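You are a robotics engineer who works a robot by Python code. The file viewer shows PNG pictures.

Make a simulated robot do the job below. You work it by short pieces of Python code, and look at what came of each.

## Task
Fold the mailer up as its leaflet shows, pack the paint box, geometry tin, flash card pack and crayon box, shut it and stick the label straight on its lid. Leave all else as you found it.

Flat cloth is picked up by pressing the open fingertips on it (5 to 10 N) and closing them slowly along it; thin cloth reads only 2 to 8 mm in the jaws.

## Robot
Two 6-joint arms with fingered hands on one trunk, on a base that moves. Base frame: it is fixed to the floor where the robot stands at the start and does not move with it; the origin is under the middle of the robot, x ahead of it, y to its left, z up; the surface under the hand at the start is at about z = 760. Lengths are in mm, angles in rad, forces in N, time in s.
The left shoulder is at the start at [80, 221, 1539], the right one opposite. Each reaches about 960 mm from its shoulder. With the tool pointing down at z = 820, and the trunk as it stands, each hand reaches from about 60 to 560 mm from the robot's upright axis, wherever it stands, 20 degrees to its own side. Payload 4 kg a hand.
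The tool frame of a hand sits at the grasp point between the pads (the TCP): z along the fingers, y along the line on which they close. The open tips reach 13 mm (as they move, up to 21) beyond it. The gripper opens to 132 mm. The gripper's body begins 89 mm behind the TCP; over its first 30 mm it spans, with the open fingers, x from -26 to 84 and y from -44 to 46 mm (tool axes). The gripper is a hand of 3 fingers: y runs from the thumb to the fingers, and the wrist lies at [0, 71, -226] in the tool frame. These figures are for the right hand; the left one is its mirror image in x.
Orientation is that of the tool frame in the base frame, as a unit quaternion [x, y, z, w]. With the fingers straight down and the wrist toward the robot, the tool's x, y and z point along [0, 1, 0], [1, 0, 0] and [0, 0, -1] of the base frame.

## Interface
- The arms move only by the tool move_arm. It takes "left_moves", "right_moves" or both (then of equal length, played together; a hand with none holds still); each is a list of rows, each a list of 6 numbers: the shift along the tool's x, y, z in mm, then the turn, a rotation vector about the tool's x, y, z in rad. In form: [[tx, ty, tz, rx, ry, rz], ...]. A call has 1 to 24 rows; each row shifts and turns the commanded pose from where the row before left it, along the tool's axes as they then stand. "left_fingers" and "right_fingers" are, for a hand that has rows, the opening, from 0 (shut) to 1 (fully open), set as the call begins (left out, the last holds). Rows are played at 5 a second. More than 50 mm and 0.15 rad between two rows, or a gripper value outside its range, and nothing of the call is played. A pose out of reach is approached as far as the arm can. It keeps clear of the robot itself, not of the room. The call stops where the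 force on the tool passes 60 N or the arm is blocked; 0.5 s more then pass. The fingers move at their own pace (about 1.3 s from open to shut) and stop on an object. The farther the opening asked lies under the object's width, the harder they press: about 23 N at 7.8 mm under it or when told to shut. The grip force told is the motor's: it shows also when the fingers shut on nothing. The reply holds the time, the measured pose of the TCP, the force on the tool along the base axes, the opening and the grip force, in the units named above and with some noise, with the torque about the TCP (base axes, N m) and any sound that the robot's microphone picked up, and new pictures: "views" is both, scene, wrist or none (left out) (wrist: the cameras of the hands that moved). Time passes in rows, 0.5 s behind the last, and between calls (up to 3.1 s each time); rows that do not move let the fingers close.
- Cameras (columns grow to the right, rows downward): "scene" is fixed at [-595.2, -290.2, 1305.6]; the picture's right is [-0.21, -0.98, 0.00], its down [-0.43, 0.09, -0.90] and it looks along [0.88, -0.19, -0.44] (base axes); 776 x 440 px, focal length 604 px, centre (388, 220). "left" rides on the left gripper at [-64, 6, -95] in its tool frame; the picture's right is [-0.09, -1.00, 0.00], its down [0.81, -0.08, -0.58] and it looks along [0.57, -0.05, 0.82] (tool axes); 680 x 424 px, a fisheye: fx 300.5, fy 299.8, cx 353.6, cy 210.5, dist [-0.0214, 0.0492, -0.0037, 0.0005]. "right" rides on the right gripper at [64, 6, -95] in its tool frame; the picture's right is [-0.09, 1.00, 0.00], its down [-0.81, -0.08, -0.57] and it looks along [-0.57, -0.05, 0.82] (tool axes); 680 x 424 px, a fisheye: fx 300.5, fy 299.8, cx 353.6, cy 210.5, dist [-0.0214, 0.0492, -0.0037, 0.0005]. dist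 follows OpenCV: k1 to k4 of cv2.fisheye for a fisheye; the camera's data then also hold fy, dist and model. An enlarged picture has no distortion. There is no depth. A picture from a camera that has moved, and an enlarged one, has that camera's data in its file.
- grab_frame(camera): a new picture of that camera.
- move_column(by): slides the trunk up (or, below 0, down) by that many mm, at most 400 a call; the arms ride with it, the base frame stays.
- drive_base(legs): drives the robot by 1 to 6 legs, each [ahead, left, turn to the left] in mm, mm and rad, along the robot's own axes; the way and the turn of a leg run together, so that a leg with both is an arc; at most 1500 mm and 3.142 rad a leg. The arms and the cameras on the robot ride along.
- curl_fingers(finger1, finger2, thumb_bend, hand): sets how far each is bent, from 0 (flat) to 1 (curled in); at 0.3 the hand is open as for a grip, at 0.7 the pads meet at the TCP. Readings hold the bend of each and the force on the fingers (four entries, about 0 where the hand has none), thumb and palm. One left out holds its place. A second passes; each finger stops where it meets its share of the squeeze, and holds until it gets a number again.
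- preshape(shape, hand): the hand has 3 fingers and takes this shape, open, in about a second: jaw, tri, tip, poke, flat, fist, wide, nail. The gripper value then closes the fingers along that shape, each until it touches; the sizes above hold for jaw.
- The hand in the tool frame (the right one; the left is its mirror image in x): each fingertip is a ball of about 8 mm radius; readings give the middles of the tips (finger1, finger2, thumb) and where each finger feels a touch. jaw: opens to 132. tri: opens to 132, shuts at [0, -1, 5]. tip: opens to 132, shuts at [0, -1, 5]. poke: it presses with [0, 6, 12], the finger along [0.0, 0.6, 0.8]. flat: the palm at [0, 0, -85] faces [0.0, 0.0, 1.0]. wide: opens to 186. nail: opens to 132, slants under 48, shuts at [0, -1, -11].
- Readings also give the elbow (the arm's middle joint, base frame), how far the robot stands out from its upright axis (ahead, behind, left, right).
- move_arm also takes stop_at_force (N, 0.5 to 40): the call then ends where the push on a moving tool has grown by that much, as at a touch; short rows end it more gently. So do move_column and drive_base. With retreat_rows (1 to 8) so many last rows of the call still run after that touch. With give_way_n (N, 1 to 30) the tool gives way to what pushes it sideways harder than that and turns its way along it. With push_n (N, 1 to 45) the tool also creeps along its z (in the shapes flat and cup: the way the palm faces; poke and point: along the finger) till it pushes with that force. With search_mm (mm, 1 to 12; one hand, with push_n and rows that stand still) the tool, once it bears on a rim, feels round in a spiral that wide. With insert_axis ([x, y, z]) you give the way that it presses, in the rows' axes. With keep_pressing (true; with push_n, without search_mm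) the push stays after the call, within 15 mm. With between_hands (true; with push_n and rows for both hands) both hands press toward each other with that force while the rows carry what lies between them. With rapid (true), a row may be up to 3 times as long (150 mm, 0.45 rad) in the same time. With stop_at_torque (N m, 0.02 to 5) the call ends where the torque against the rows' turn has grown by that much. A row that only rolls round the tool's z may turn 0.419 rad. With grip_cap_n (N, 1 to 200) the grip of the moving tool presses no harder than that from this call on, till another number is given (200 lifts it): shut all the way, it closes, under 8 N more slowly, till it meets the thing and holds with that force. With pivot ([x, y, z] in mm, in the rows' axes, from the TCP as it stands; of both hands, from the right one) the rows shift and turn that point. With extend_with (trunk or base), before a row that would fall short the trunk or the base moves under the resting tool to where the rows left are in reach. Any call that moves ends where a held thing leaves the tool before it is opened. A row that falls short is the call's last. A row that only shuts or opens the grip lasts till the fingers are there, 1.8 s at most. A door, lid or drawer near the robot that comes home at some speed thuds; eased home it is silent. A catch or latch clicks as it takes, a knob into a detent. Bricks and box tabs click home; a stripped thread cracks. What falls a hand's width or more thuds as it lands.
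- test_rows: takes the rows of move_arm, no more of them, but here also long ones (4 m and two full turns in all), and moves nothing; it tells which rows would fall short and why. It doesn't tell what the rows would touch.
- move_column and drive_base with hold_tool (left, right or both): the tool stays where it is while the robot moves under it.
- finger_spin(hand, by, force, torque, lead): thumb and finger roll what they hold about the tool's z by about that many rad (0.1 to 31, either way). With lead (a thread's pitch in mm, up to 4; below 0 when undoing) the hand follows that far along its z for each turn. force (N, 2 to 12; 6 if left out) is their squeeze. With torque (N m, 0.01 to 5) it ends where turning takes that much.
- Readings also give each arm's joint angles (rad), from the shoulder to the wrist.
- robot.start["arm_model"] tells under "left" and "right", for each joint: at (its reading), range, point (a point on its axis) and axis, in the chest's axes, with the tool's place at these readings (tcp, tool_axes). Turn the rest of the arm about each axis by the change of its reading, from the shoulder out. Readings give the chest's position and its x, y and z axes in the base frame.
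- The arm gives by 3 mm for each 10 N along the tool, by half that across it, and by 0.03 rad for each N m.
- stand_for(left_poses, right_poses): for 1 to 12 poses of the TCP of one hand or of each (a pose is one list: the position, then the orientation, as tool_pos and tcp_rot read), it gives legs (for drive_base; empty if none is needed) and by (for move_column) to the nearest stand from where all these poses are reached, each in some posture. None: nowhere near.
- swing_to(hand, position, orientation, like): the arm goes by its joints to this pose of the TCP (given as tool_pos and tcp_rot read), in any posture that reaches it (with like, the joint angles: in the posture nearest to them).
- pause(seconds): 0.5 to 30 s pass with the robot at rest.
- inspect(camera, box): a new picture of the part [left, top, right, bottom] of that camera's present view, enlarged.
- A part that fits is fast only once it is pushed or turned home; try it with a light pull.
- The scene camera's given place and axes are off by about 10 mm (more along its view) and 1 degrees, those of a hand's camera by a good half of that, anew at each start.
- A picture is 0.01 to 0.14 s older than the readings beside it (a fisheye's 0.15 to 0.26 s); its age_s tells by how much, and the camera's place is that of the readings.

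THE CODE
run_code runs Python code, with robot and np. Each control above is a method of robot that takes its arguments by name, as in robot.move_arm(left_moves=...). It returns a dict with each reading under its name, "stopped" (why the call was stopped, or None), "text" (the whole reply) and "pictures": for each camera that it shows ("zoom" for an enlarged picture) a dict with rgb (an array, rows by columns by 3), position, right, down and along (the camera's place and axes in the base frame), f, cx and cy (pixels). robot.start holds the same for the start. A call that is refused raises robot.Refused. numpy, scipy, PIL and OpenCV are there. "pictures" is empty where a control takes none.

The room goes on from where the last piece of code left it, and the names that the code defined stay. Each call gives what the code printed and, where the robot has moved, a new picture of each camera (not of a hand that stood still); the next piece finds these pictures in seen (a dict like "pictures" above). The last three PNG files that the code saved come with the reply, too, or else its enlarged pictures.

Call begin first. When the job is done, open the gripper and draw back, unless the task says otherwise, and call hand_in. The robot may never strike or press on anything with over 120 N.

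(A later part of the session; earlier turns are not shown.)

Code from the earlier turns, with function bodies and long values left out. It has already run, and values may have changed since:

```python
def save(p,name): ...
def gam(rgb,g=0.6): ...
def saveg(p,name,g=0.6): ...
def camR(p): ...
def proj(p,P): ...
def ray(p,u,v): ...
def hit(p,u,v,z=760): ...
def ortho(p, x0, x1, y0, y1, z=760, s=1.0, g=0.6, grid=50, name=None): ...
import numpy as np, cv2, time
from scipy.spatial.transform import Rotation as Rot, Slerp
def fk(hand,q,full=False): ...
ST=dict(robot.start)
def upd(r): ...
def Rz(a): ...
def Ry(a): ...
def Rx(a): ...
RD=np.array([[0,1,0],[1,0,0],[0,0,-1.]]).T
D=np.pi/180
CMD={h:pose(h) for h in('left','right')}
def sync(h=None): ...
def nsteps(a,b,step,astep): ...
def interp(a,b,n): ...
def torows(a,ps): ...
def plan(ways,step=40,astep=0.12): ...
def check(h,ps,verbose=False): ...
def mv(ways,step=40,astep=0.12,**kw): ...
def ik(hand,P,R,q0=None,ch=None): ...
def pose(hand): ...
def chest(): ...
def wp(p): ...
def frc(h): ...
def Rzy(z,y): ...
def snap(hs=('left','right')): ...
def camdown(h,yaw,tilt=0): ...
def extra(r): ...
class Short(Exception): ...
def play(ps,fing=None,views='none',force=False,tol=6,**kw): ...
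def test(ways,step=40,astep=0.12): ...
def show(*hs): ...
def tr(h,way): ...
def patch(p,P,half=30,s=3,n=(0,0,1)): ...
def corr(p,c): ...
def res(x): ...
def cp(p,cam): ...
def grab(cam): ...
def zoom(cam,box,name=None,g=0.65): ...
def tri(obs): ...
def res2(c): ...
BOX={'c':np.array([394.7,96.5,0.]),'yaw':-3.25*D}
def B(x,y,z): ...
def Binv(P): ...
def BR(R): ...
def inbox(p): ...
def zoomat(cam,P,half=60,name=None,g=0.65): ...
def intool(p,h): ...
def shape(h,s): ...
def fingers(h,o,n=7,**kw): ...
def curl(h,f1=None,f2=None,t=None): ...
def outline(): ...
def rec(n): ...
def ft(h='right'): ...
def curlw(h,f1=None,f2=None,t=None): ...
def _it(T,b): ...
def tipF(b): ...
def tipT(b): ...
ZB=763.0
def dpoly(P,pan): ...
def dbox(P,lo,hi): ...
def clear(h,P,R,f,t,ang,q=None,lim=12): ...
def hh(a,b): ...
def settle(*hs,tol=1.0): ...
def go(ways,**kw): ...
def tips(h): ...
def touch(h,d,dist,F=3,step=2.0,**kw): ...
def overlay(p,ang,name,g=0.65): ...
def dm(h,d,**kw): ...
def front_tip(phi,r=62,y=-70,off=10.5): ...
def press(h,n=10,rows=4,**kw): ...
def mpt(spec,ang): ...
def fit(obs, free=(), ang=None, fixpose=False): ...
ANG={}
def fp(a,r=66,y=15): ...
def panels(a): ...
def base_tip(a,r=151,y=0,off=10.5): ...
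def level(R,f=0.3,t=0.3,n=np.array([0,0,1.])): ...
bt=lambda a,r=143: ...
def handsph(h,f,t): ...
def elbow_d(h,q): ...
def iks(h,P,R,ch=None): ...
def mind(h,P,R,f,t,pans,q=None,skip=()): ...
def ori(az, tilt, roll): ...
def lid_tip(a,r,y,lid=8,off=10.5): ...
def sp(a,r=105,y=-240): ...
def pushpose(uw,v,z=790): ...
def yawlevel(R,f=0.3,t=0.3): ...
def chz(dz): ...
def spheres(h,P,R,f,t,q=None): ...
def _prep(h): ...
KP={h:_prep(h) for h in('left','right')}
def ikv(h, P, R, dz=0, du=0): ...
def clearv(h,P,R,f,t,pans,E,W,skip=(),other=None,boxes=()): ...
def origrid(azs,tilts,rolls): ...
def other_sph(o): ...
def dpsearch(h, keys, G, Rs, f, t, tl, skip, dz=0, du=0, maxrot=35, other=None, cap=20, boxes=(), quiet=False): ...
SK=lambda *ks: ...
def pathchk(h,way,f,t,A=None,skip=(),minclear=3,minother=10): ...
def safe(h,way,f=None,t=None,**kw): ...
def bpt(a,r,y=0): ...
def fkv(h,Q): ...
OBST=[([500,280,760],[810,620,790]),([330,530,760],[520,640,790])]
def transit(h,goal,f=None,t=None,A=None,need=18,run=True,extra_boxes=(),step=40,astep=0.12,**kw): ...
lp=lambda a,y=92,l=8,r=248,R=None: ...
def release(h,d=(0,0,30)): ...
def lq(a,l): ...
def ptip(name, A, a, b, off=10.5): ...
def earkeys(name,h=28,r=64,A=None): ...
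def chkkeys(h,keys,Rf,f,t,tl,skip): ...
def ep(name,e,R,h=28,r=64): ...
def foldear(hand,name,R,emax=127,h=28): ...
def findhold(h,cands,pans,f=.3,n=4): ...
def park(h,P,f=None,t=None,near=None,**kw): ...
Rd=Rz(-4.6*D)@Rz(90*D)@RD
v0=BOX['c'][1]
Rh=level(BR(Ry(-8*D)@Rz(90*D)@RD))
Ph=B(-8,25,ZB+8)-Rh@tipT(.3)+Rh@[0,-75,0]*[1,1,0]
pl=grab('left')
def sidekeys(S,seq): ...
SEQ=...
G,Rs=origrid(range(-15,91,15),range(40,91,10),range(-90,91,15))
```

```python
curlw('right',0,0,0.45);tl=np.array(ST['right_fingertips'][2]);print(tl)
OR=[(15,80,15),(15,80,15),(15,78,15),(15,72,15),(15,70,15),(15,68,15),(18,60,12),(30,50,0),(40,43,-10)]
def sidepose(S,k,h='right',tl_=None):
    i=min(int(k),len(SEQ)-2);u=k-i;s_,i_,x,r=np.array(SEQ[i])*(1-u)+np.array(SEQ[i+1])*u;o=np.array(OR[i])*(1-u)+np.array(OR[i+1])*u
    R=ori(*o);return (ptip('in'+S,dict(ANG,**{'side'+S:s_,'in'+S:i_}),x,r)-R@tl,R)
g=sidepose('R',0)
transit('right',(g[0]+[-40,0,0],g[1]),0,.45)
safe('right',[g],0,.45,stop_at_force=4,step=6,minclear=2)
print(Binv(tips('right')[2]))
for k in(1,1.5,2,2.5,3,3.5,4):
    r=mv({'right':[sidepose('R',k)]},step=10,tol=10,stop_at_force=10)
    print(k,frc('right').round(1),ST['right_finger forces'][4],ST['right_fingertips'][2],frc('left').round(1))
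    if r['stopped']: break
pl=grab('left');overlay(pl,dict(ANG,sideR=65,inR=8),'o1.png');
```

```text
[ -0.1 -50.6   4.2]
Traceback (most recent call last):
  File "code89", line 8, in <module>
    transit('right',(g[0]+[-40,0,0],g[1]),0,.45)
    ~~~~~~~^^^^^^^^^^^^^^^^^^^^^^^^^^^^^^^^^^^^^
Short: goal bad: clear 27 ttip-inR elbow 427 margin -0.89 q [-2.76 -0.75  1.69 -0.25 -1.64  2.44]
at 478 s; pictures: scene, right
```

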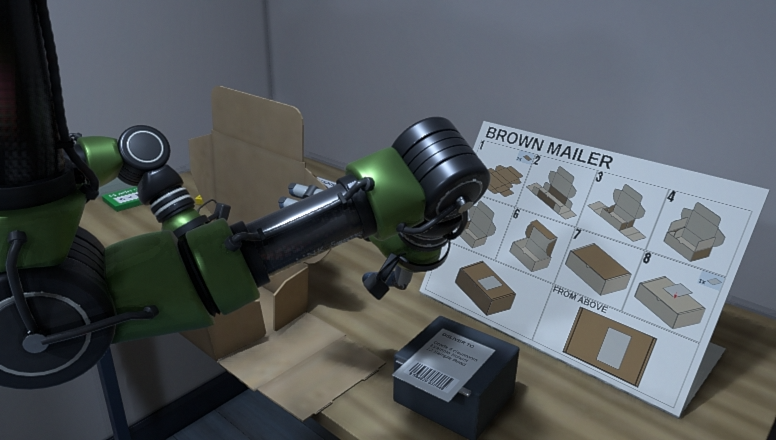

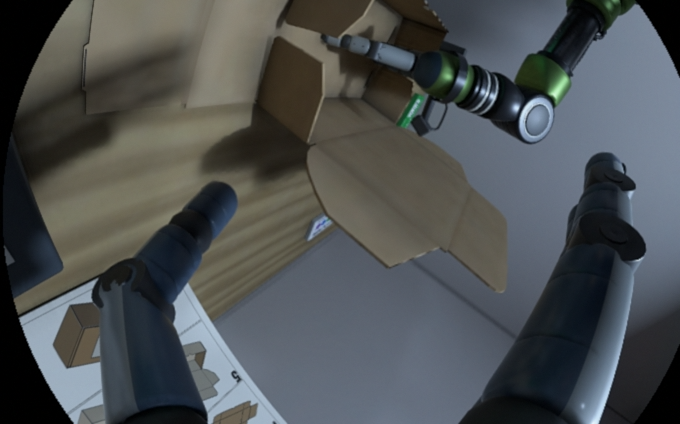

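```python
_ikv0=ikv
def ikv(h,P,R,dz=0,du=0):
    q,mg,ed,E,W=_ikv0(h,P,R,dz,du);c,C=chest();S=C@KP[h]['S']+c+[du,0,0]
    rho=np.hypot(W[:,0]-S[0],W[:,1]-S[1])
    return q,np.minimum(mg,(rho-90)/150),ed,E,W
SEQ=[(-7,0,-105,50),(-7,0,-67,50),(0,0,-67,50),(15,4,-62,52),(40,8,-52,58),(65,8,-50,60),(90,10,-50,62),(90,45,-50,64),(90,80,-50,64),(90,100,-50,64)]
G,Rs=origrid(range(-30,76,15),range(30,81,10),range(-75,76,15))
for t in(0.5,0.6):
    WP,v=dpsearch('right',sidekeys('R',SEQ),G,Rs,0.0,t,tipT(t),SK('inR','TABLE'),other=other_sph('left'),maxrot=22)
```

```text
0 (-15, 80, 30) 20.0 ttip-inR mg 0.28 ed 305 [-1.59 -0.47  1.53 -0.57 -1.68  1.7 ]
1 (-15, 80, 30) 20.0 ttip-TABLE mg 0.41 ed 283 [-1.33 -0.46  1.52 -0.7  -1.55  1.52]
2 (-15, 80, 30) 17.0 ttip-inR mg 0.39 ed 291 [-1.33 -0.49  1.6  -0.7  -1.58  1.49]
3 (-15, 80, 30) 17.0 ttip-inR mg 0.36 ed 301 [-1.3  -0.54  1.76 -0.72 -1.65  1.39]
4 (0, 80, 30) 17.0 ttip-inR mg 0.20 ed 342 [-1.33 -0.68  2.02 -0.79 -1.58  1.15]
5 (0, 80, 30) 17.0 ttip-inR mg 0.26 ed 319 [-1.39 -0.57  2.1  -0.79 -1.75  1.06]
6 (15, 70, 15) 17.0 ttip-inR mg 0.28 ed 304 [-1.21 -0.58  2.29 -0.54 -1.53  0.78]
7 (15, 60, 15) 17.0 ttip-inR mg 0.29 ed 255 [-1.15 -0.41  2.24 -0.39 -1.72  0.64]
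8 (30, 50, 0) 17.0 ttip-inR mg 0.35 ed 225 [-0.9  -0.37  2.19 -0.07 -1.66  0.37]
9 (45, 40, -15) 17.0 ttip-inR mg 0.20 ed 199 [-0.69 -0.27  2.08  0.17 -1.81  0.16]
0 (-15, 70, 30) 20.0 ttip-inR mg 0.30 ed 312 [-1.45 -0.53  1.63 -0.49 -1.58  1.52]
1 (-15, 70, 30) 20.0 ttip-TABLE mg 0.36 ed 281 [-1.18 -0.51  1.62 -0.6  -1.46  1.31]
2 (-15, 70, 30) 17.0 ttip-inR mg 0.34 ed 288 [-1.18 -0.54  1.69 -0.6  -1.49  1.29]
3 (-15, 70, 30) 17.0 ttip-inR mg 0.36 ed 295 [-1.15 -0.58  1.85 -0.61 -1.57  1.2 ]
4 (0, 60, 15) 17.0 ttip-inR mg 0.20 ed 279 [-0.79 -0.72  2.22 -0.39 -1.38  0.68]
5 (15, 50, 0) 17.0 ttip-inR mg 0.18 ed 225 [-0.56 -0.64  2.38 -0.05 -1.58  0.3 ]
6 (15, 50, -15) 17.0 ttip-inR mg 0.19 ed 235 [-0.74 -0.54  2.38  0.06 -1.59  0.68]
7 (15, 40, -30) 17.0 ttip-inR mg 0.27 ed 210 [-0.71 -0.4   2.29  0.26 -1.68  0.92]
8 (15, 30, -45) 17.0 ttip-inR mg 0.37 ed 199 [-0.66 -0.32  2.15  0.44 -1.63  1.14]
9 (30, 30, -60) 17.0 ttip-inR mg 0.43 ed 191 [-0.55 -0.34  2.07  0.58 -1.58  0.98]
at 478 s; pictures: none, as the robot has not moved
```

```python
OR=[(-15,70,30)]*4+[(-4,62,18),(10,53,3),(15,48,-14),(15,40,-30),(18,32,-45),(25,30,-55)]
def sideang(S,k):
    i=min(int(k),len(SEQ)-2);u=k-i;s_,i_,x,r=np.array(SEQ[i])*(1-u)+np.array(SEQ[i+1])*u
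    return dict(ANG,**{'side'+S:max(s_,0),'in'+S:i_})
def chkseq(h,poses,angs,f,t,skip):
    so=other_sph('left' if h=='right' else 'right');w=(99,);mm=9;ee=999
    for i,((P,R),A) in enumerate(zip(poses,angs)):
        q,mg,ed,E,W=ikv(h,P[None],R[None]);c,wh=clearv(h,P[None],R[None],f,t,[panels(A)],E,W,skip,so,OBST)
        w=min(w,(round(c[0],1),wh[0],i));mm=min(mm,mg[0]);ee=min(ee,ed[0])
    print('seq',w,'mg %.2f ed %d'%(mm,ee));return w[0]
curlw('right',0,0,0.6);tl=np.array(ST['right_fingertips'][2]);print(tl)
ks=np.arange(0,9.01,0.25)
chkseq('right',[sidepose('R',k) for k in ks],[sideang('R',k) for k in ks],0,.6,SK('inR','TABLE'))
transit('right',sidepose('R',0),0,.6)
print(tr('right',[sidepose('R',k) for k in range(1,10)]))
safe('right',[sidepose('R',1)],0,.6,stop_at_force=4,step=6,minclear=2)
print(Binv(tips('right')[2]))
for k in(2,2.5,3,3.5,4,4.5,5):
    r=mv({'right':[sidepose('R',k)]},step=10,tol=10,stop_at_force=10)
    print(k,frc('right').round(1),ST['right_finger forces'][4],ST['right_fingertips'][2],frc('left').round(1))
    if r['stopped']: break
pl=grab('left');overlay(pl,sideang('R',5),'o1.png');
```

```text
[  0.5 -26.    5.2]
seq (np.float64(16.4), 'ttip-inR', 8) mg 0.17 ed 194
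right transit rows 40 legs 22 min clear 19
ok
right OK clear (10.1, 'ttip', 'TABLE', '3/3') other (145, 'ftip', 'tmid') elbow 283 margin 0.47 err 0 ok
[ -67.374 -267.085  735.208]
2 [-0.5 -0.  -0.8] 0.2 [0.5, -26.0, 5.2] [-2.7  0.9 16. ]
2.5 [ 0.3 -0.2 -0.3] 0.4 [0.3, -26.2, 3.4] [-1.4  0.9 15.1]
3 [-0.1 -0.2 -1.6] 0.9 [-0.3, -24.3, 6.1] [-2.7 -0.8 14.4]
3.5 [-1.1 -1.  -1.4] 1.0 [0.0, -24.9, 4.4] [-1.8  0.1 16.6]
4 [-0.8  0.3 -1.3] 1.0 [0.0, -24.9, 4.4] [-1.7 -1.1 15.7]
4.5 [ 0.1 -1.3 -1. ] 1.0 [0.0, -24.9, 4.4] [-0.9  0.9 16.3]
5 [ 0.5 -0.8 -0.3] 0.9 [0.0, -24.9, 4.4] [-1.1  1.6 16.6]
at 503 s; pictures: scene, right, o1.png
```

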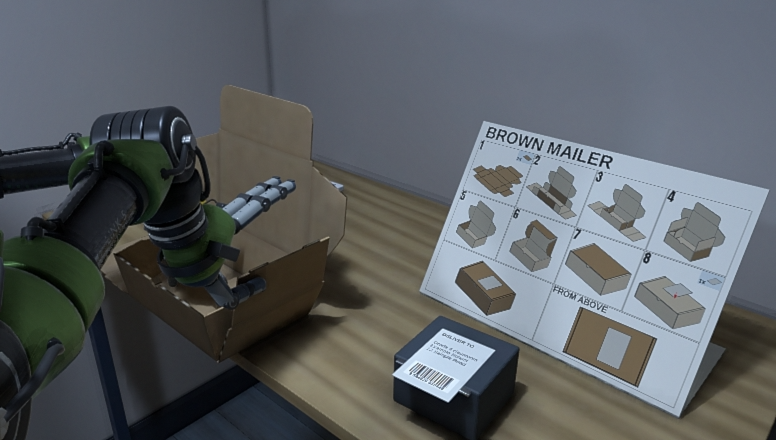

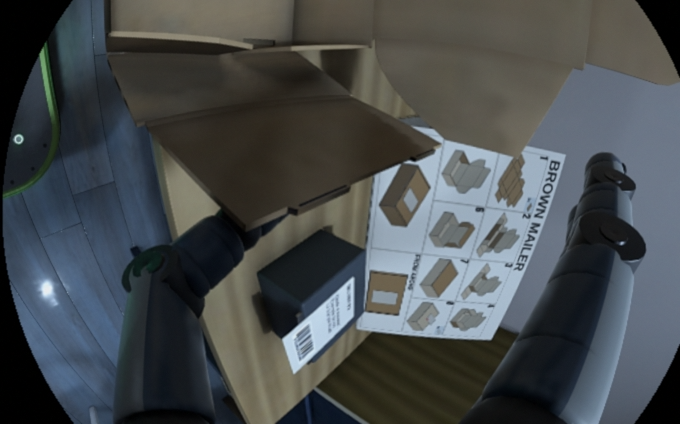

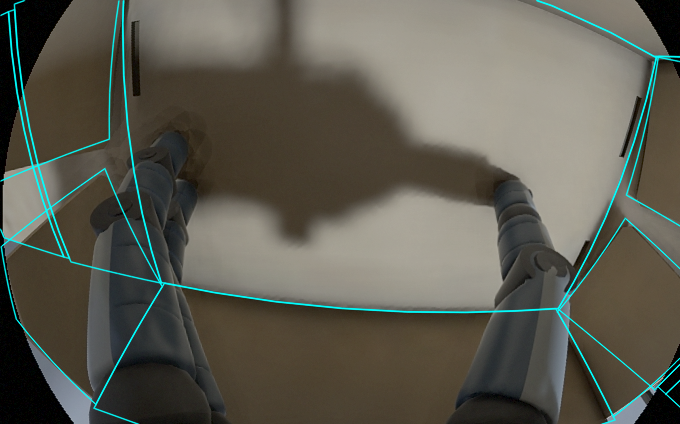

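```python
for k in(5.5,6,6.5,7):
    r=mv({'right':[sidepose('R',k)]},step=10,tol=10,stop_at_force=10)
    print(k,frc('right').round(1),ST['right_finger forces'][4],ST['right_fingertips'][2],frc('left').round(1))
    if r['stopped']: break
pr=grab('right');overlay(pr,sideang('R',7),'o1.png')
z=zoom('scene',[100,130,400,400]);overlay(z,sideang('R',7),'o2.png');
```

```text
5.5 [ 0.  -1.5 -0.1] 0.8 [0.0, -24.9, 4.4] [-1.   0.3 16.8]
6 [ 0.8 -1.9  0.2] 0.7 [-0.2, -23.7, 3.7] [-1.6  1.5 16.4]
6.5 [-0.6 -1.4 -0.3] 1.5 [0.1, -23.9, 2.4] [-0.8  0.9 17.3]
7 [-0.2 -2.3  1. ] 2.0 [0.3, -22.7, 2.7] [-2.2  1.4 16.2]
at 510 s; pictures: scene, right, o1.png, o2.png
```

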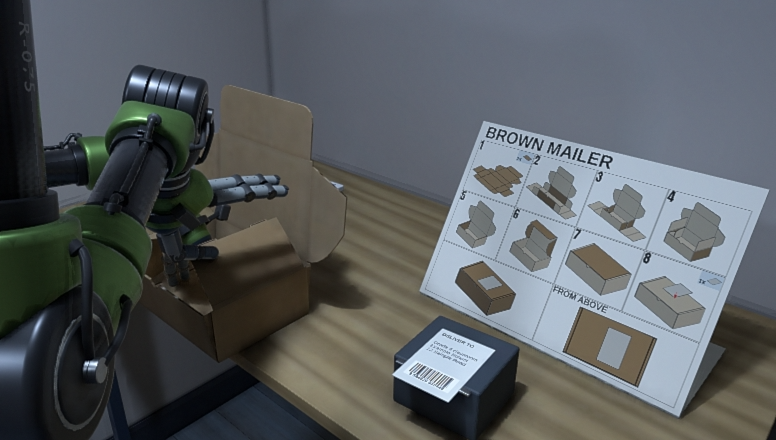

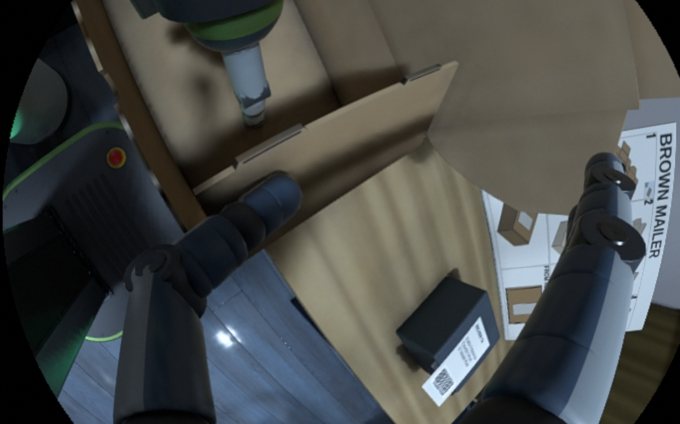

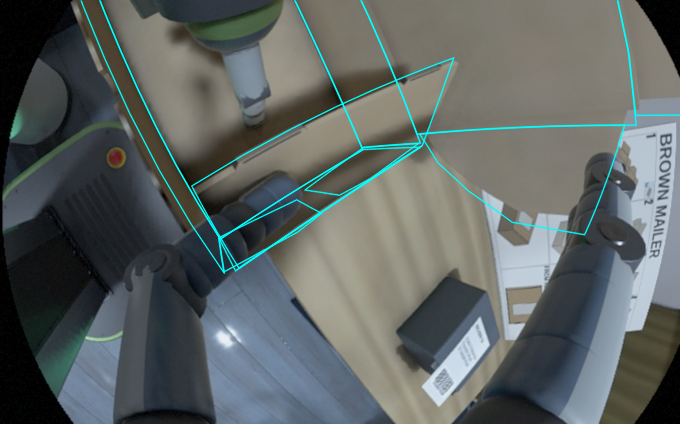

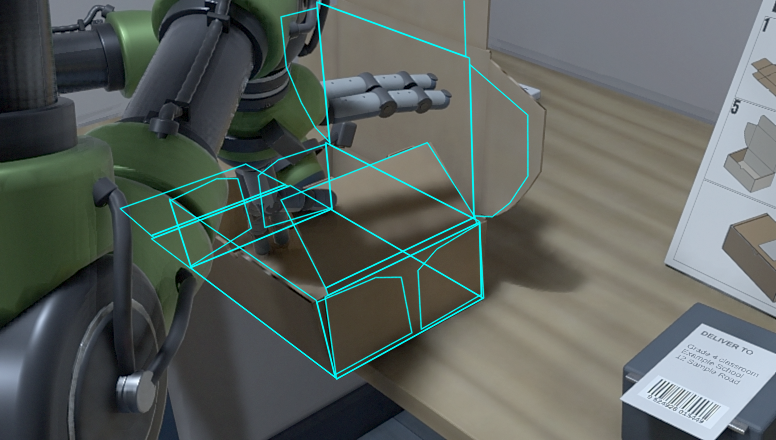

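```python
ANG['back']=84.5;ANG['lid']=-1
print(clear('left',*pose('left'),.3,.3,sideang('R',7.85),lim=25))
for k in(7.4,7.85):
    r=mv({'right':[sidepose('R',k)]},step=10,tol=10,stop_at_force=10)
    print(k,frc('right').round(1),ST['right_finger forces'][4],ST['right_fingertips'][2],frc('left').round(1))
R_=ori(15,42,-28)
def sp2(s_,i_,x=-50,r=62,R=R_): return (ptip('inR',dict(ANG,sideR=s_,inR=i_),x,r)-R@tl,R)
for s_,i_ in((86,60),(76,50),(66,44),(56,38),(46,32)):
    mv({'right':[sp2(s_,i_)]},step=12,tol=10);print(s_,i_,ST['right_finger forces'][4])
ANG['sideR']=55;ANG['inR']=42
z=zoom('scene',[100,130,400,400]);overlay(z,ANG,'o1.png');
```

```text
{('ttip', 'base'): -2.0, ('ftip', 'base'): -2.0, ('fmid', 'base'): 15.0, ('tmid', 'base'): 17.0, ('ftip', 'sideL'): 25.0, ('palm', 'inR'): 20.0, ('tprox', 'inR'): 24.0, ('ttip', 'TABLE'): 0.0, ('ftip', 'TABLE'): 0.0, ('fmid', 'TABLE'): 18.0, ('tmid', 'TABLE'): 19.0}
7.4 [-0.5 -0.9  2.4] 1.9 [-0.6, -22.0, 3.2] [-0.7 -0.1 15.6]
7.85 [-1.2 -2.1  2. ] 2.2 [-0.6, -22.0, 3.2] [-0.8 -0.1 17.7]
86 60 0.8
76 50 0.4
66 44 0.2
56 38 0.0
46 32 0.1
at 518 s; pictures: scene, right, o1.png
```

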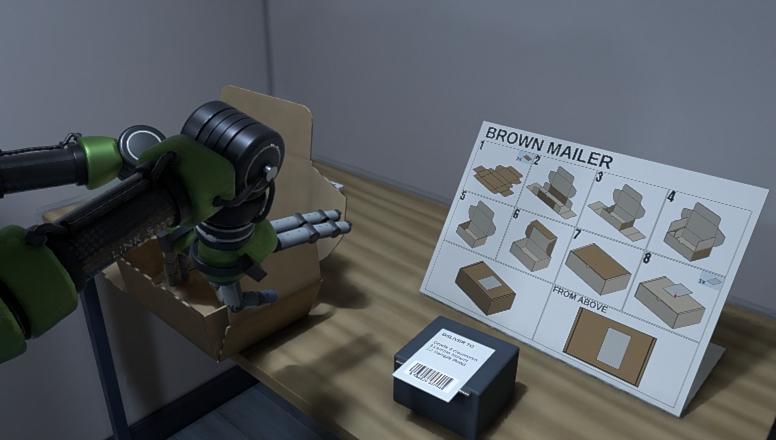

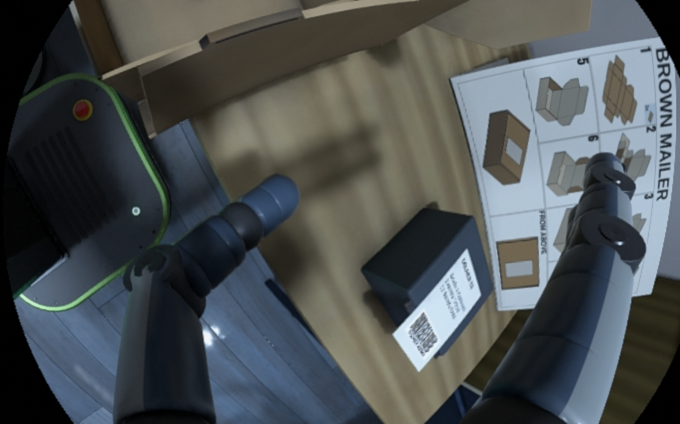

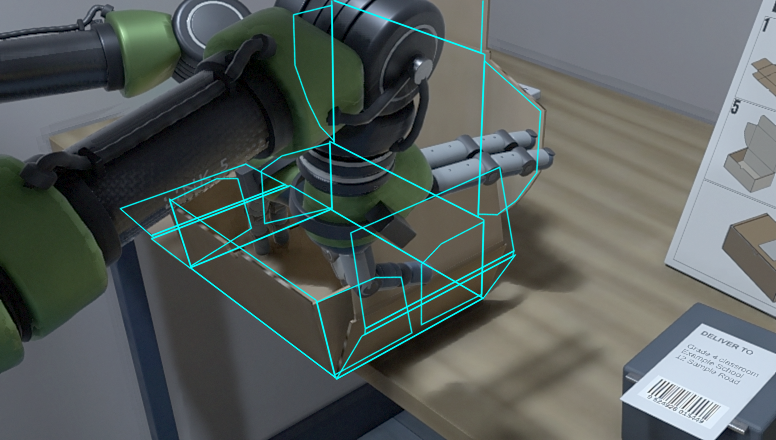

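```python
ANG['sideR']=61;ANG['inR']=45
release('left',(0,0,12));fingers('left',0.45,n=5);ft('left')
Rh=level(BR(Ry(-8*D)@Rz(90*D)@RD),.52,.52);Ph=B(-8,48,ZB+8)-Rh@tipT(.52)+Rh@[0,tipT(.52)[1],0]*[1,1,0]
print(clear('left',Ph,Rh,.52,.52,dict(ANG,sideR=90,inR=105),lim=25))
go({'left':[(Ph+[0,0,7],Rh)]});touch('left',[0,0,-1],20,F=3);press('left',16);show('left')
def straddle(S,phi,side=90,x=-15,gap=1.0):
    s=1 if S=='L' else -1
    rt=np.interp(phi,[60,120,150,180],[62,62,63,64]);zf=np.interp(phi,[60,90,120,150,180],[68,62,52,38,23])
    T=Binv(ptip('in'+S,dict(ANG,**{'side'+S:side,'in'+S:phi}),x,rt,9.5))
    if side==90 and phi>=60: F=np.array([x,s*(138.5+gap),ZB+zf])
    else: F=T+[0,s*62,-62]
    d=F-T;L=np.linalg.norm(d);y=d/L;z=np.array([0,y[2]*s,-y[1]*s])
    R=Rzy(z,y);P=(F+T)/2-z*4.5+y*0.5
    return B(*P),BR(R),L
def o2bend(L): return float(np.interp(L/2,[2,25,50,74],[.72,.6,.45,.3]))
STR=[(40,54),(46,62),(50,76),(54,88),(60,90),(68,90),(76,90),(84,90),(92,90),(100,90),(108,90),(116,90),(124,90),(132,90),(140,90),(148,90),(155,90),(162,90),(168,90),(174,90),(180,90)]
so=other_sph('left')
for ph,sd in STR[::2]:
    P,R,L=straddle('R',ph,sd);q,mg,ed,E,W=ikv('right',P[None],R[None]);b=o2bend(L)
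    c,w=clearv('right',P[None],R[None],b,b,[panels(dict(ANG,sideR=max(sd,61),inR=max(ph,45)))],E,W,[(('ttip','tmid','ftip','fmid'),('inR','sideR','stripR','earFR','earBR'))],so)
    print(ph,Binv(P).round(0),R[:,2].round(2),round(L),'%.0f %s mg%.2f ed%d'%(c[0],w[0],mg[0],ed[0]),q[0].round(2))
```

```text
[[-12.2, 36.7, 4.6], [11.4, 36.7, 4.8], [0.5, -38.4, 3.8]] [0.52, 0.52, 0.52] [0.0, 0.0, 0.0, 0.0, 0.0, 0.0] 0.0
{('ttip', 'base'): -0.0, ('ftip', 'base'): -0.0, ('fmid', 'base'): 13.0, ('tmid', 'base'): 17.0, ('fprox', 'earFL'): 22.0, ('fmid', 'earFL'): 23.0, ('tprox', 'inR'): 23.0, ('tmid', 'inR'): 24.0, ('ttip', 'TABLE'): 2.0, ('ftip', 'TABLE'): 2.0, ('fmid', 'TABLE'): 15.0, ('tmid', 'TABLE'): 19.0}
  ! stopped in row 4 (left hand): the force on the tool changed by as much as was asked; the commanded pose now lies on the row's line, as far along as the tool got
STOP: stopped in row 4 (left hand): the force on the tool changed by as much as was asked; the commanded pose now lies on the row's line, as far along as the tool got
left P [315.2 145.3 778.1] z [ 0.14  0.02 -0.99] y [0.   1.   0.02] F [-3.1  0.3 15. ] open 58.6 grip 0.0 ff [0.1, 4.3, 0.0, 0.1, 10.5, 0.0] q [-0.1  -0.34  1.86  0.67 -1.38  1.53]
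40 [ -15. -220.  871.] [ 0.    0.71 -0.71] 88 37 ttip-inR mg0.02 ed166 [ 0.44 -0.2   1.69  1.44 -1.99  1.44]
50 [ -15. -154.  877.] [ 0.    0.71 -0.71] 88 17 ttip-inR mg0.23 ed151 [ 0.22 -0.26  1.75  1.47 -1.77  1.48]
60 [ -15. -112.  864.] [ 0.    0.69 -0.72] 87 -9 ftip-earFR mg0.40 ed155 [ 0.06 -0.27  1.74  1.46 -1.61  1.46]
76 [ -15. -106.  855.] [ 0.    0.55 -0.84] 87 -8 ftip-earFR mg0.50 ed158 [-0.05 -0.28  1.83  1.28 -1.51  1.56]
92 [ -15. -103.  845.] [ 0.    0.4  -0.92] 84 -8 ftip-earFR mg0.58 ed165 [-0.16 -0.28  1.88  1.1  -1.43  1.68]
108 [ -15. -102.  834.] [ 0.    0.26 -0.97] 80 -8 ftip-earFR mg0.62 ed173 [-0.26 -0.26  1.89  0.93 -1.38  1.78]
124 [ -15. -104.  822.] [ 0.    0.12 -0.99] 74 -7 ftip-earFR mg0.64 ed181 [-0.35 -0.24  1.89  0.78 -1.36  1.88]
140 [ -15. -108.  810.] [ 0.    0.01 -1.  ] 64 -7 ftip-earFR mg0.65 ed186 [-0.42 -0.22  1.86  0.65 -1.36  1.95]
155 [ -15. -114.  801.] [-0.   -0.08 -1.  ] 52 -6 ftip-earFR mg0.65 ed190 [-0.46 -0.2   1.83  0.55 -1.36  2.  ]
168 [ -15. -120.  794.] [-0.   -0.14 -0.99] 40 -6 ftip-earFR mg0.64 ed191 [-0.48 -0.19  1.81  0.5  -1.36  2.03]
180 [ -15. -126.  789.] [-0.   -0.15 -0.99] 27 -7 ftip-earFR mg0.65 ed191 [-0.47 -0.2   1.8   0.49 -1.36  2.01]
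at 525 s; pictures: scene, left
```

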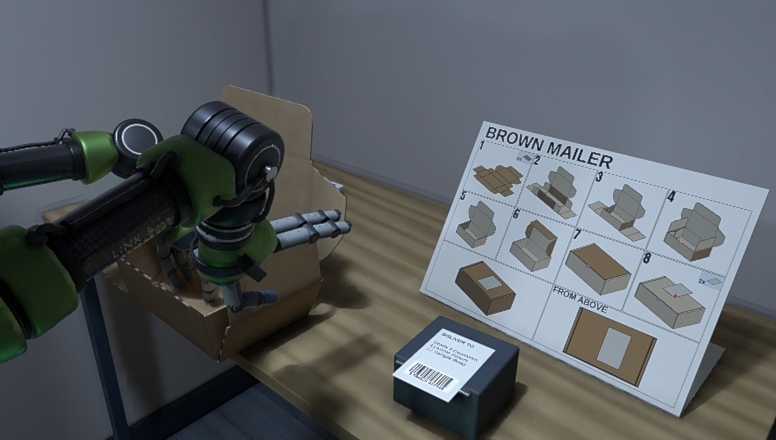

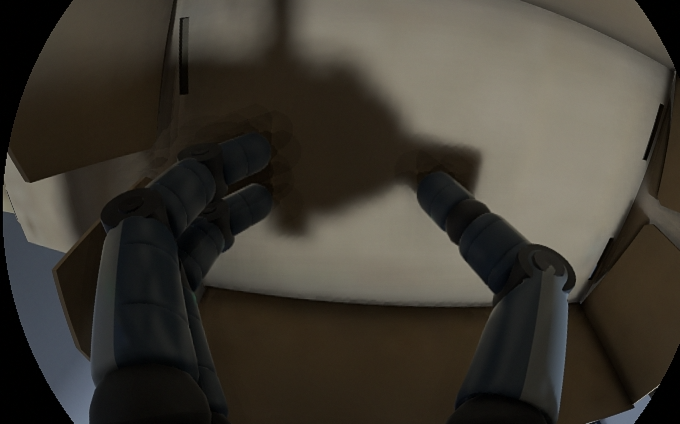

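```python
def straddle(S,phi,side=90,x=-15,gap=1.0):
    s=1 if S=='L' else -1
    rt=np.interp(phi,[60,120,150,180],[62,62,63,64]);zf=np.interp(phi,[60,90,120,150,180],[68,62,52,38,23])
    T=Binv(ptip('in'+S,dict(ANG,**{'side'+S:side,'in'+S:phi}),x,rt,9.5))
    if side==90 and phi>=60: F=np.array([x,s*(138.5+gap),ZB+zf])
    else:
        a=np.interp(side,[54,88],[30,44])*D;F=T+87.5*np.array([0,s*np.cos(a),-np.sin(a)])
    d=F-T;L=np.linalg.norm(d);y=d/L;z=np.array([0,y[2]*s,-y[1]*s])
    R=Rzy(z,y);P=(F+T)/2-z*4.5+y*0.5
    return B(*P),BR(R),L
ANG['earFR']=ANG['earBR']=90
mv({'right':[(CMD['right'][0]+[0,-25,15],None)]},tol=10)
shape('right','jaw');fingers('right',0.535,n=5);ft()
P,R,L=straddle('R',38,54)
transit('right',(P,R),.49,.49)
print(tr('right',[straddle('R',*k)[:2] for k in STR[1::2]]))
def roll(h,S,seq,**kw):
    for ph,sd in seq:
        P,R,L=straddle(S,ph,sd);o=(L-17)/132
        fg={h:o} if abs(o*132-ST[h+'_opening'])>3.2 else None
        r=mv({h:[(P,R)]},step=5,astep=0.05,tol=10,fing=fg,stop_at_force=12,**kw)
        print(ph,sd,frc(h).round(1),ST[h+'_finger forces'],ST[h+'_opening'],round(L-17),frc('left' if h=='right' else 'right').round(1))
        if r['stopped']: break
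roll('right','R',STR[1:9])
pr=grab('right');overlay(pr,dict(ANG,sideR=90,inR=92),'o1.png');
```

```text
[[12.3, 43.2, 4.6], [-12.0, 42.8, 4.6], [-0.4, -44.9, 4.5]] [0.49, 0.49, 0.48] [0.0, 0.1, 0.0, 0.0, 0.0, 0.0] 0.0
right transit rows 18 legs 3 min clear 20
ok
46 62 [-0.  -0.6  0.4] [0.0, 0.0, 0.0, 0.0, 0.3, 0.0] 70.5 71 [-2.9  2.7 16.4]
50 76 [-0.5 -1.   0.1] [0.1, 0.1, 0.0, 0.0, 0.5, 0.0] 70.4 70 [-3.2  2.  15.4]
54 88 [ 0.8 -2.2 -0.1] [0.0, 0.0, 0.0, 0.1, 1.2, 0.1] 70.2 70 [-2.8  2.3 14.5]
60 90 [ 0.1 -1.3  1.4] [0.2, 0.1, 0.1, 0.0, 1.2, 0.0] 70.5 70 [-2.5  2.9 16.6]
68 90 [ 0.  -1.5  1.6] [0.1, 0.0, 0.0, 0.0, 1.5, 0.0] 71.2 70 [-1.5  0.5 15.1]
76 90 [-0.2 -1.2  2.1] [0.0, 0.0, 0.0, 0.0, 1.7, 0.0] 70.7 70 [-2.7  1.7 15.2]
84 90 [-0.   0.1  1.9] [0.1, 0.1, 0.0, 0.0, 1.9, 0.1] 70.2 69 [-1.6  1.7 15.8]
92 90 [ 1.5 -0.2  1.5] [0.0, 0.0, 0.0, 0.0, 1.9, 0.0] 70.2 67 [-2.   1.9 14.6]
at 547 s; pictures: scene, right, o1.png
```

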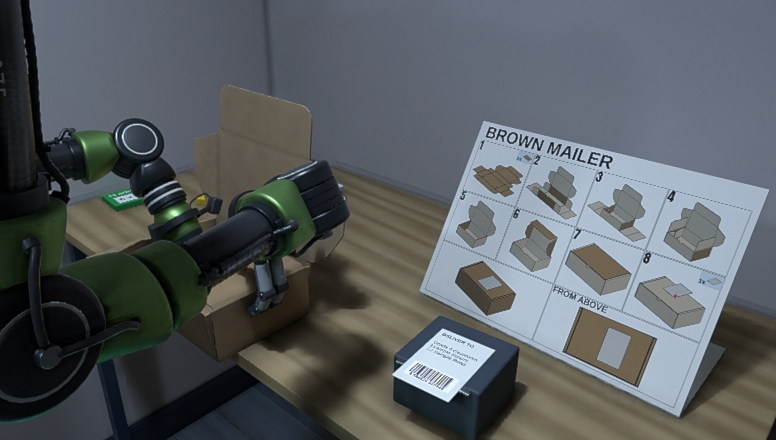

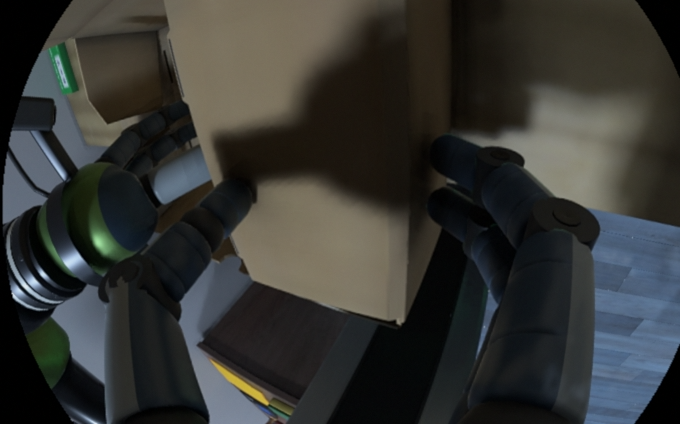

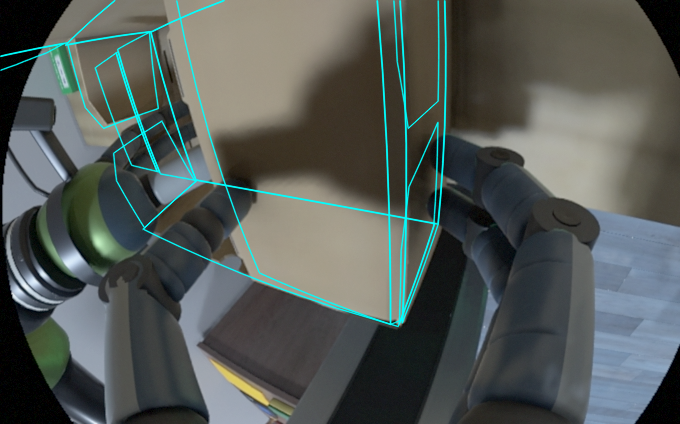

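```python
roll('right','R',STR[9:18])
pr=grab('right');overlay(pr,dict(ANG,sideR=90,inR=162),'o1.png');pl=grab('left');saveg(pl,'o2.png')
```

```text
100 90 [ 0.7 -1.1  2. ] [0.4, 0.4, 0.1, 0.1, 1.7, 0.1] 61.9 66 [-3.   1.2 15.3]
108 90 [ 0.4 -0.5  3.4] [0.6, 0.6, 0.0, 0.1, 2.2, 0.0] 60.2 63 [-2.2  1.8 16.2]
116 90 [ 0.1 -0.3  3.2] [0.2, 0.3, 0.1, 0.1, 2.1, 0.0] 59.4 60 [-2.3  1.1 15. ]
  ! stopped in row 2 (right hand): the held thing left the tool; the commanded pose is now the measured one
STOP: stopped in row 2 (right hand): the held thing left the tool; the commanded pose is now the measured one
124 90 [ 0.5 -0.7  2.2] [0.0, 0.1, 0.0, 0.1, 1.5, 0.0] 66.3 57 [-1.3  2.1 15.6]
at 551 s; pictures: scene, right, o1.png, o2.png
```

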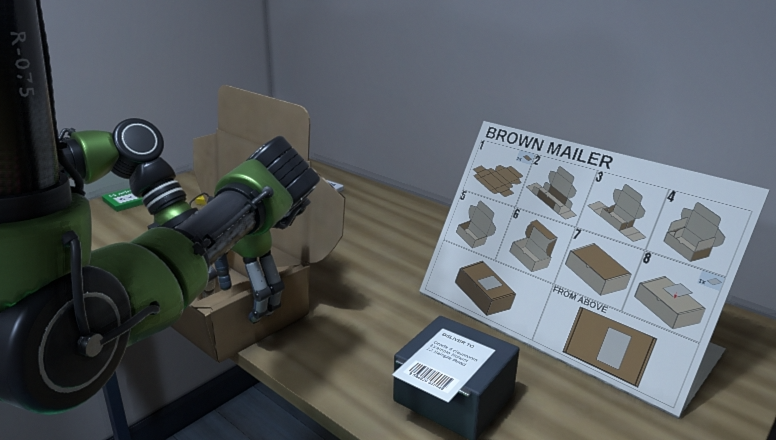

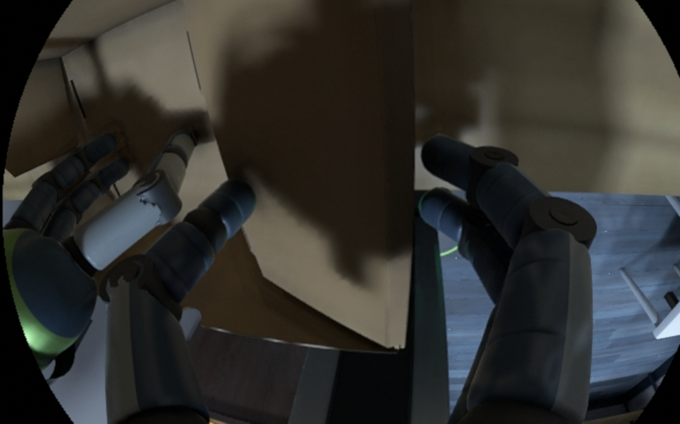

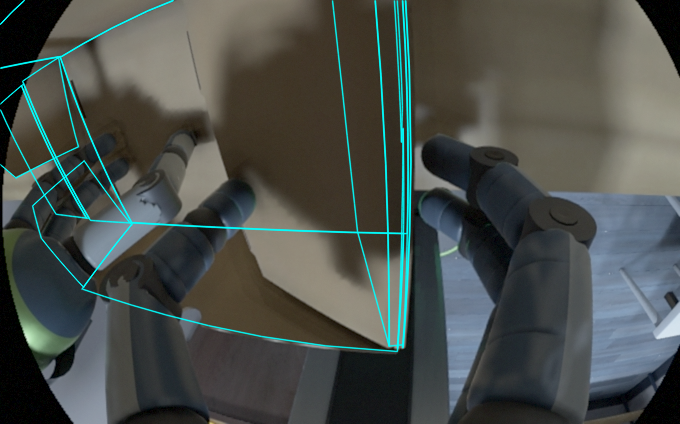

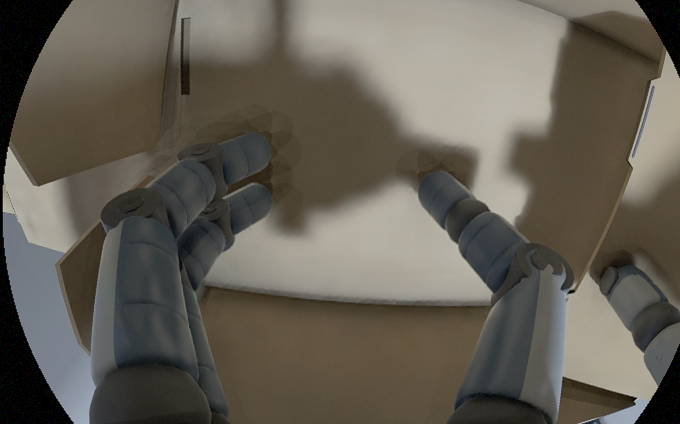

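```python
LASTO={'left':60,'right':66}
def roll(h,S,seq,**kw):
    for ph,sd in seq:
        P,R,L=straddle(S,ph,sd);o=L-17
        fg=None
        if abs(o-LASTO[h])>4.5: fg={h:o/132};LASTO[h]=o
        for k in range(3):
            r=mv({h:[(P,R)]},step=4,astep=0.04,tol=10,fing=fg,stop_at_force=12,**kw);fg=None
            if not(r['stopped'] and 'left the tool' in r['stopped']): break
        print(ph,sd,frc(h).round(1),ST[h+'_finger forces'],ST[h+'_opening'],round(o),frc('left' if h=='right' else 'right').round(1))
        if r['stopped']: break
roll('right','R',[(124,90),(134,90),(142,90),(150,90),(157,90),(163,90)])
pr=grab('right');overlay(pr,dict(ANG,sideR=90,inR=163),'o1.png');pl=grab('left');saveg(pl,'o2.png')
```

```text
124 90 [ 0.9 -1.4  1.2] [1.9, 1.8, 0.1, 0.1, 2.1, 0.0] 55.7 57 [-2.7  2.4 14.8]
134 90 [-0.9  0.1  3. ] [0.5, 0.6, 0.1, 0.0, 2.1, 0.0] 50.3 51 [-2.5  0.7 13.7]
142 90 [-0.3 -2.3  1.9] [2.8, 2.2, 0.0, 0.1, 2.6, 0.1] 43.3 46 [-2.7  1.4 16.5]
150 90 [ 0.6 -1.5  3.9] [1.3, 1.2, 0.0, 0.0, 1.9, 0.0] 38.9 40 [-2.5  0.9 15.7]
157 90 [-0.2 -2.8  4.1] [2.4, 1.8, 0.0, 0.0, 1.6, 0.1] 32.1 34 [-2.6  0.5 15.6]
163 90 [ 0.4 -2.9  3. ] [2.1, 1.7, 0.0, 0.0, 1.5, 0.0] 25.4 28 [-3.7  1.7 16. ]
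at 558 s; pictures: scene, right, o1.png, o2.png
```

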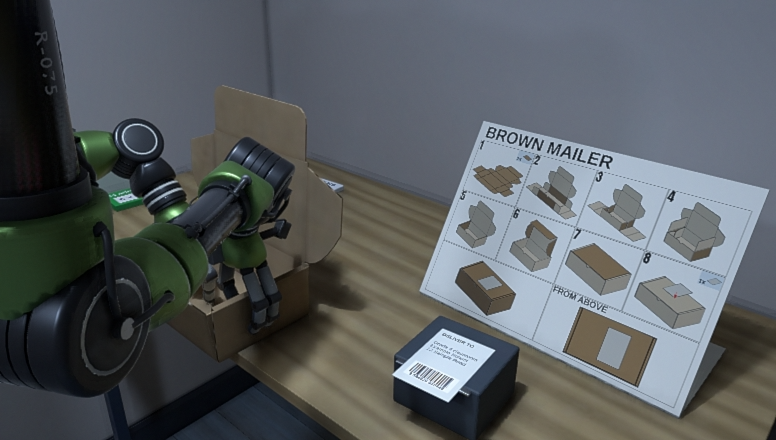

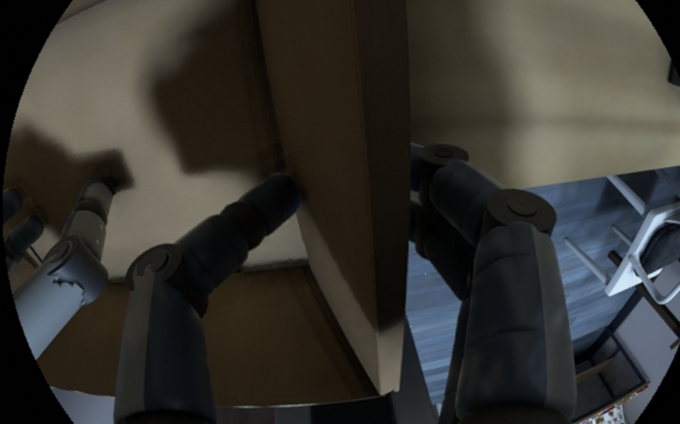

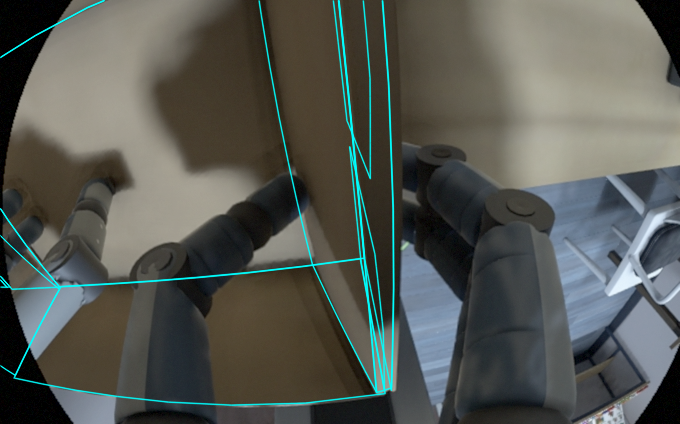

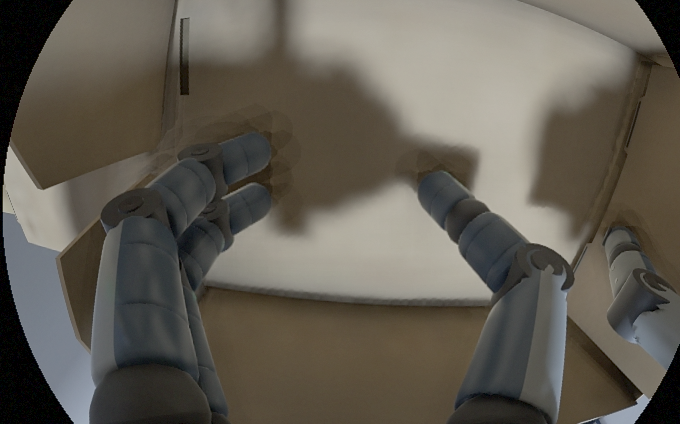

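```python
roll('right','R',[(169,90),(175,90),(180,90)])
print(ST['text'][-300:])
pl=grab('left');z=zoom('left',[500,40,680,300],'o2.png',0.6)
```

```text
169 90 [-0.3 -2.6  3.2] [2.1, 2.1, 0.0, 0.0, 1.3, 0.0] 19.7 22 [-2.5  2.9 16.8]
175 90 [-0.1 -3.5  5.9] [4.4, 4.3, 0.1, 0.1, 4.9, 0.0] 16.1 15 [-1.4  3.  16.1]
180 90 [0.2 0.7 6.5] [6.2, 6.0, 0.0, 0.0, 12.1, 0.1] 14.6 10 [-3.4  3.3 17.2]
047]
trunk travel left (down, up): [-675.0, 165.0]
robot x, y, heading: [-20.0, 44.2, -0.943]
stands out: [440.0, 290.0, 300.0, 317.0]
chest position: [-16.4, 45.0, 1422.3]
chest axes: [[0.5877, -0.8091, 0.0005], [0.8091, 0.5877, -0.0003], [-0.0001, 0.0006, 1.0]]
stops so far: 2, the hardest at 61 N
at 561 s; pictures: scene, right, o2.png
```

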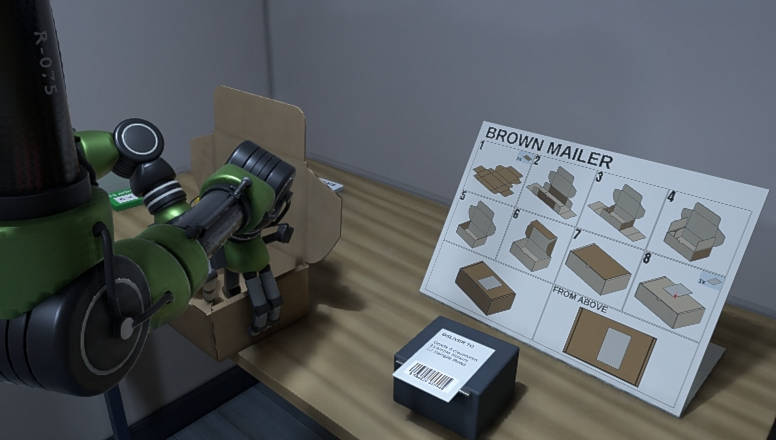

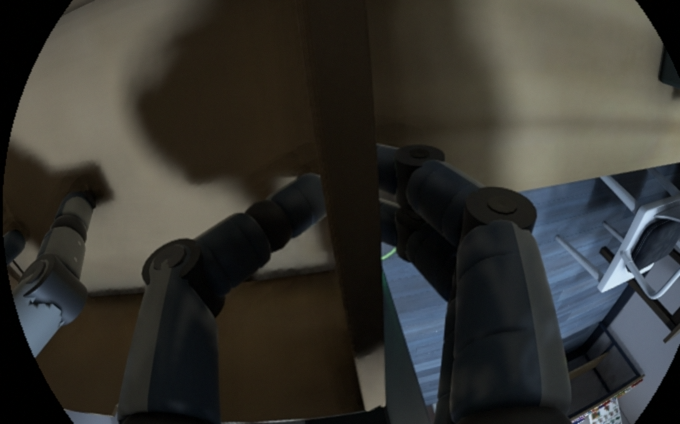

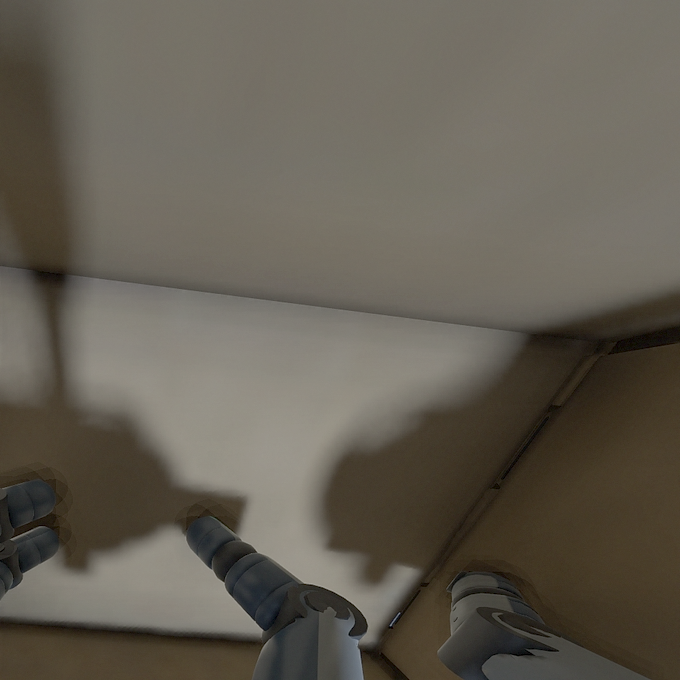

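```python
fingers('right',0.0,n=6);show('right');LASTO['right']=0
z=zoom('left',[570,50,660,170],'o1.png',0.55)
z=zoom('left',[550,200,630,300],'o2.png',0.55)
```

```text
right P [304.4 -27.4 790.7] z [-0.   -0.15 -0.99] y [-0.   -0.99  0.15] F [ 2.3 -0.9  4.6] open 13.8 grip 22.4 ff [9.4, 9.0, 0.0, 0.0, 17.7, 0.0] q [-0.48 -0.2   1.82  0.49 -1.36  2.02]
at 563 s; pictures: scene, o1.png, o2.png
```

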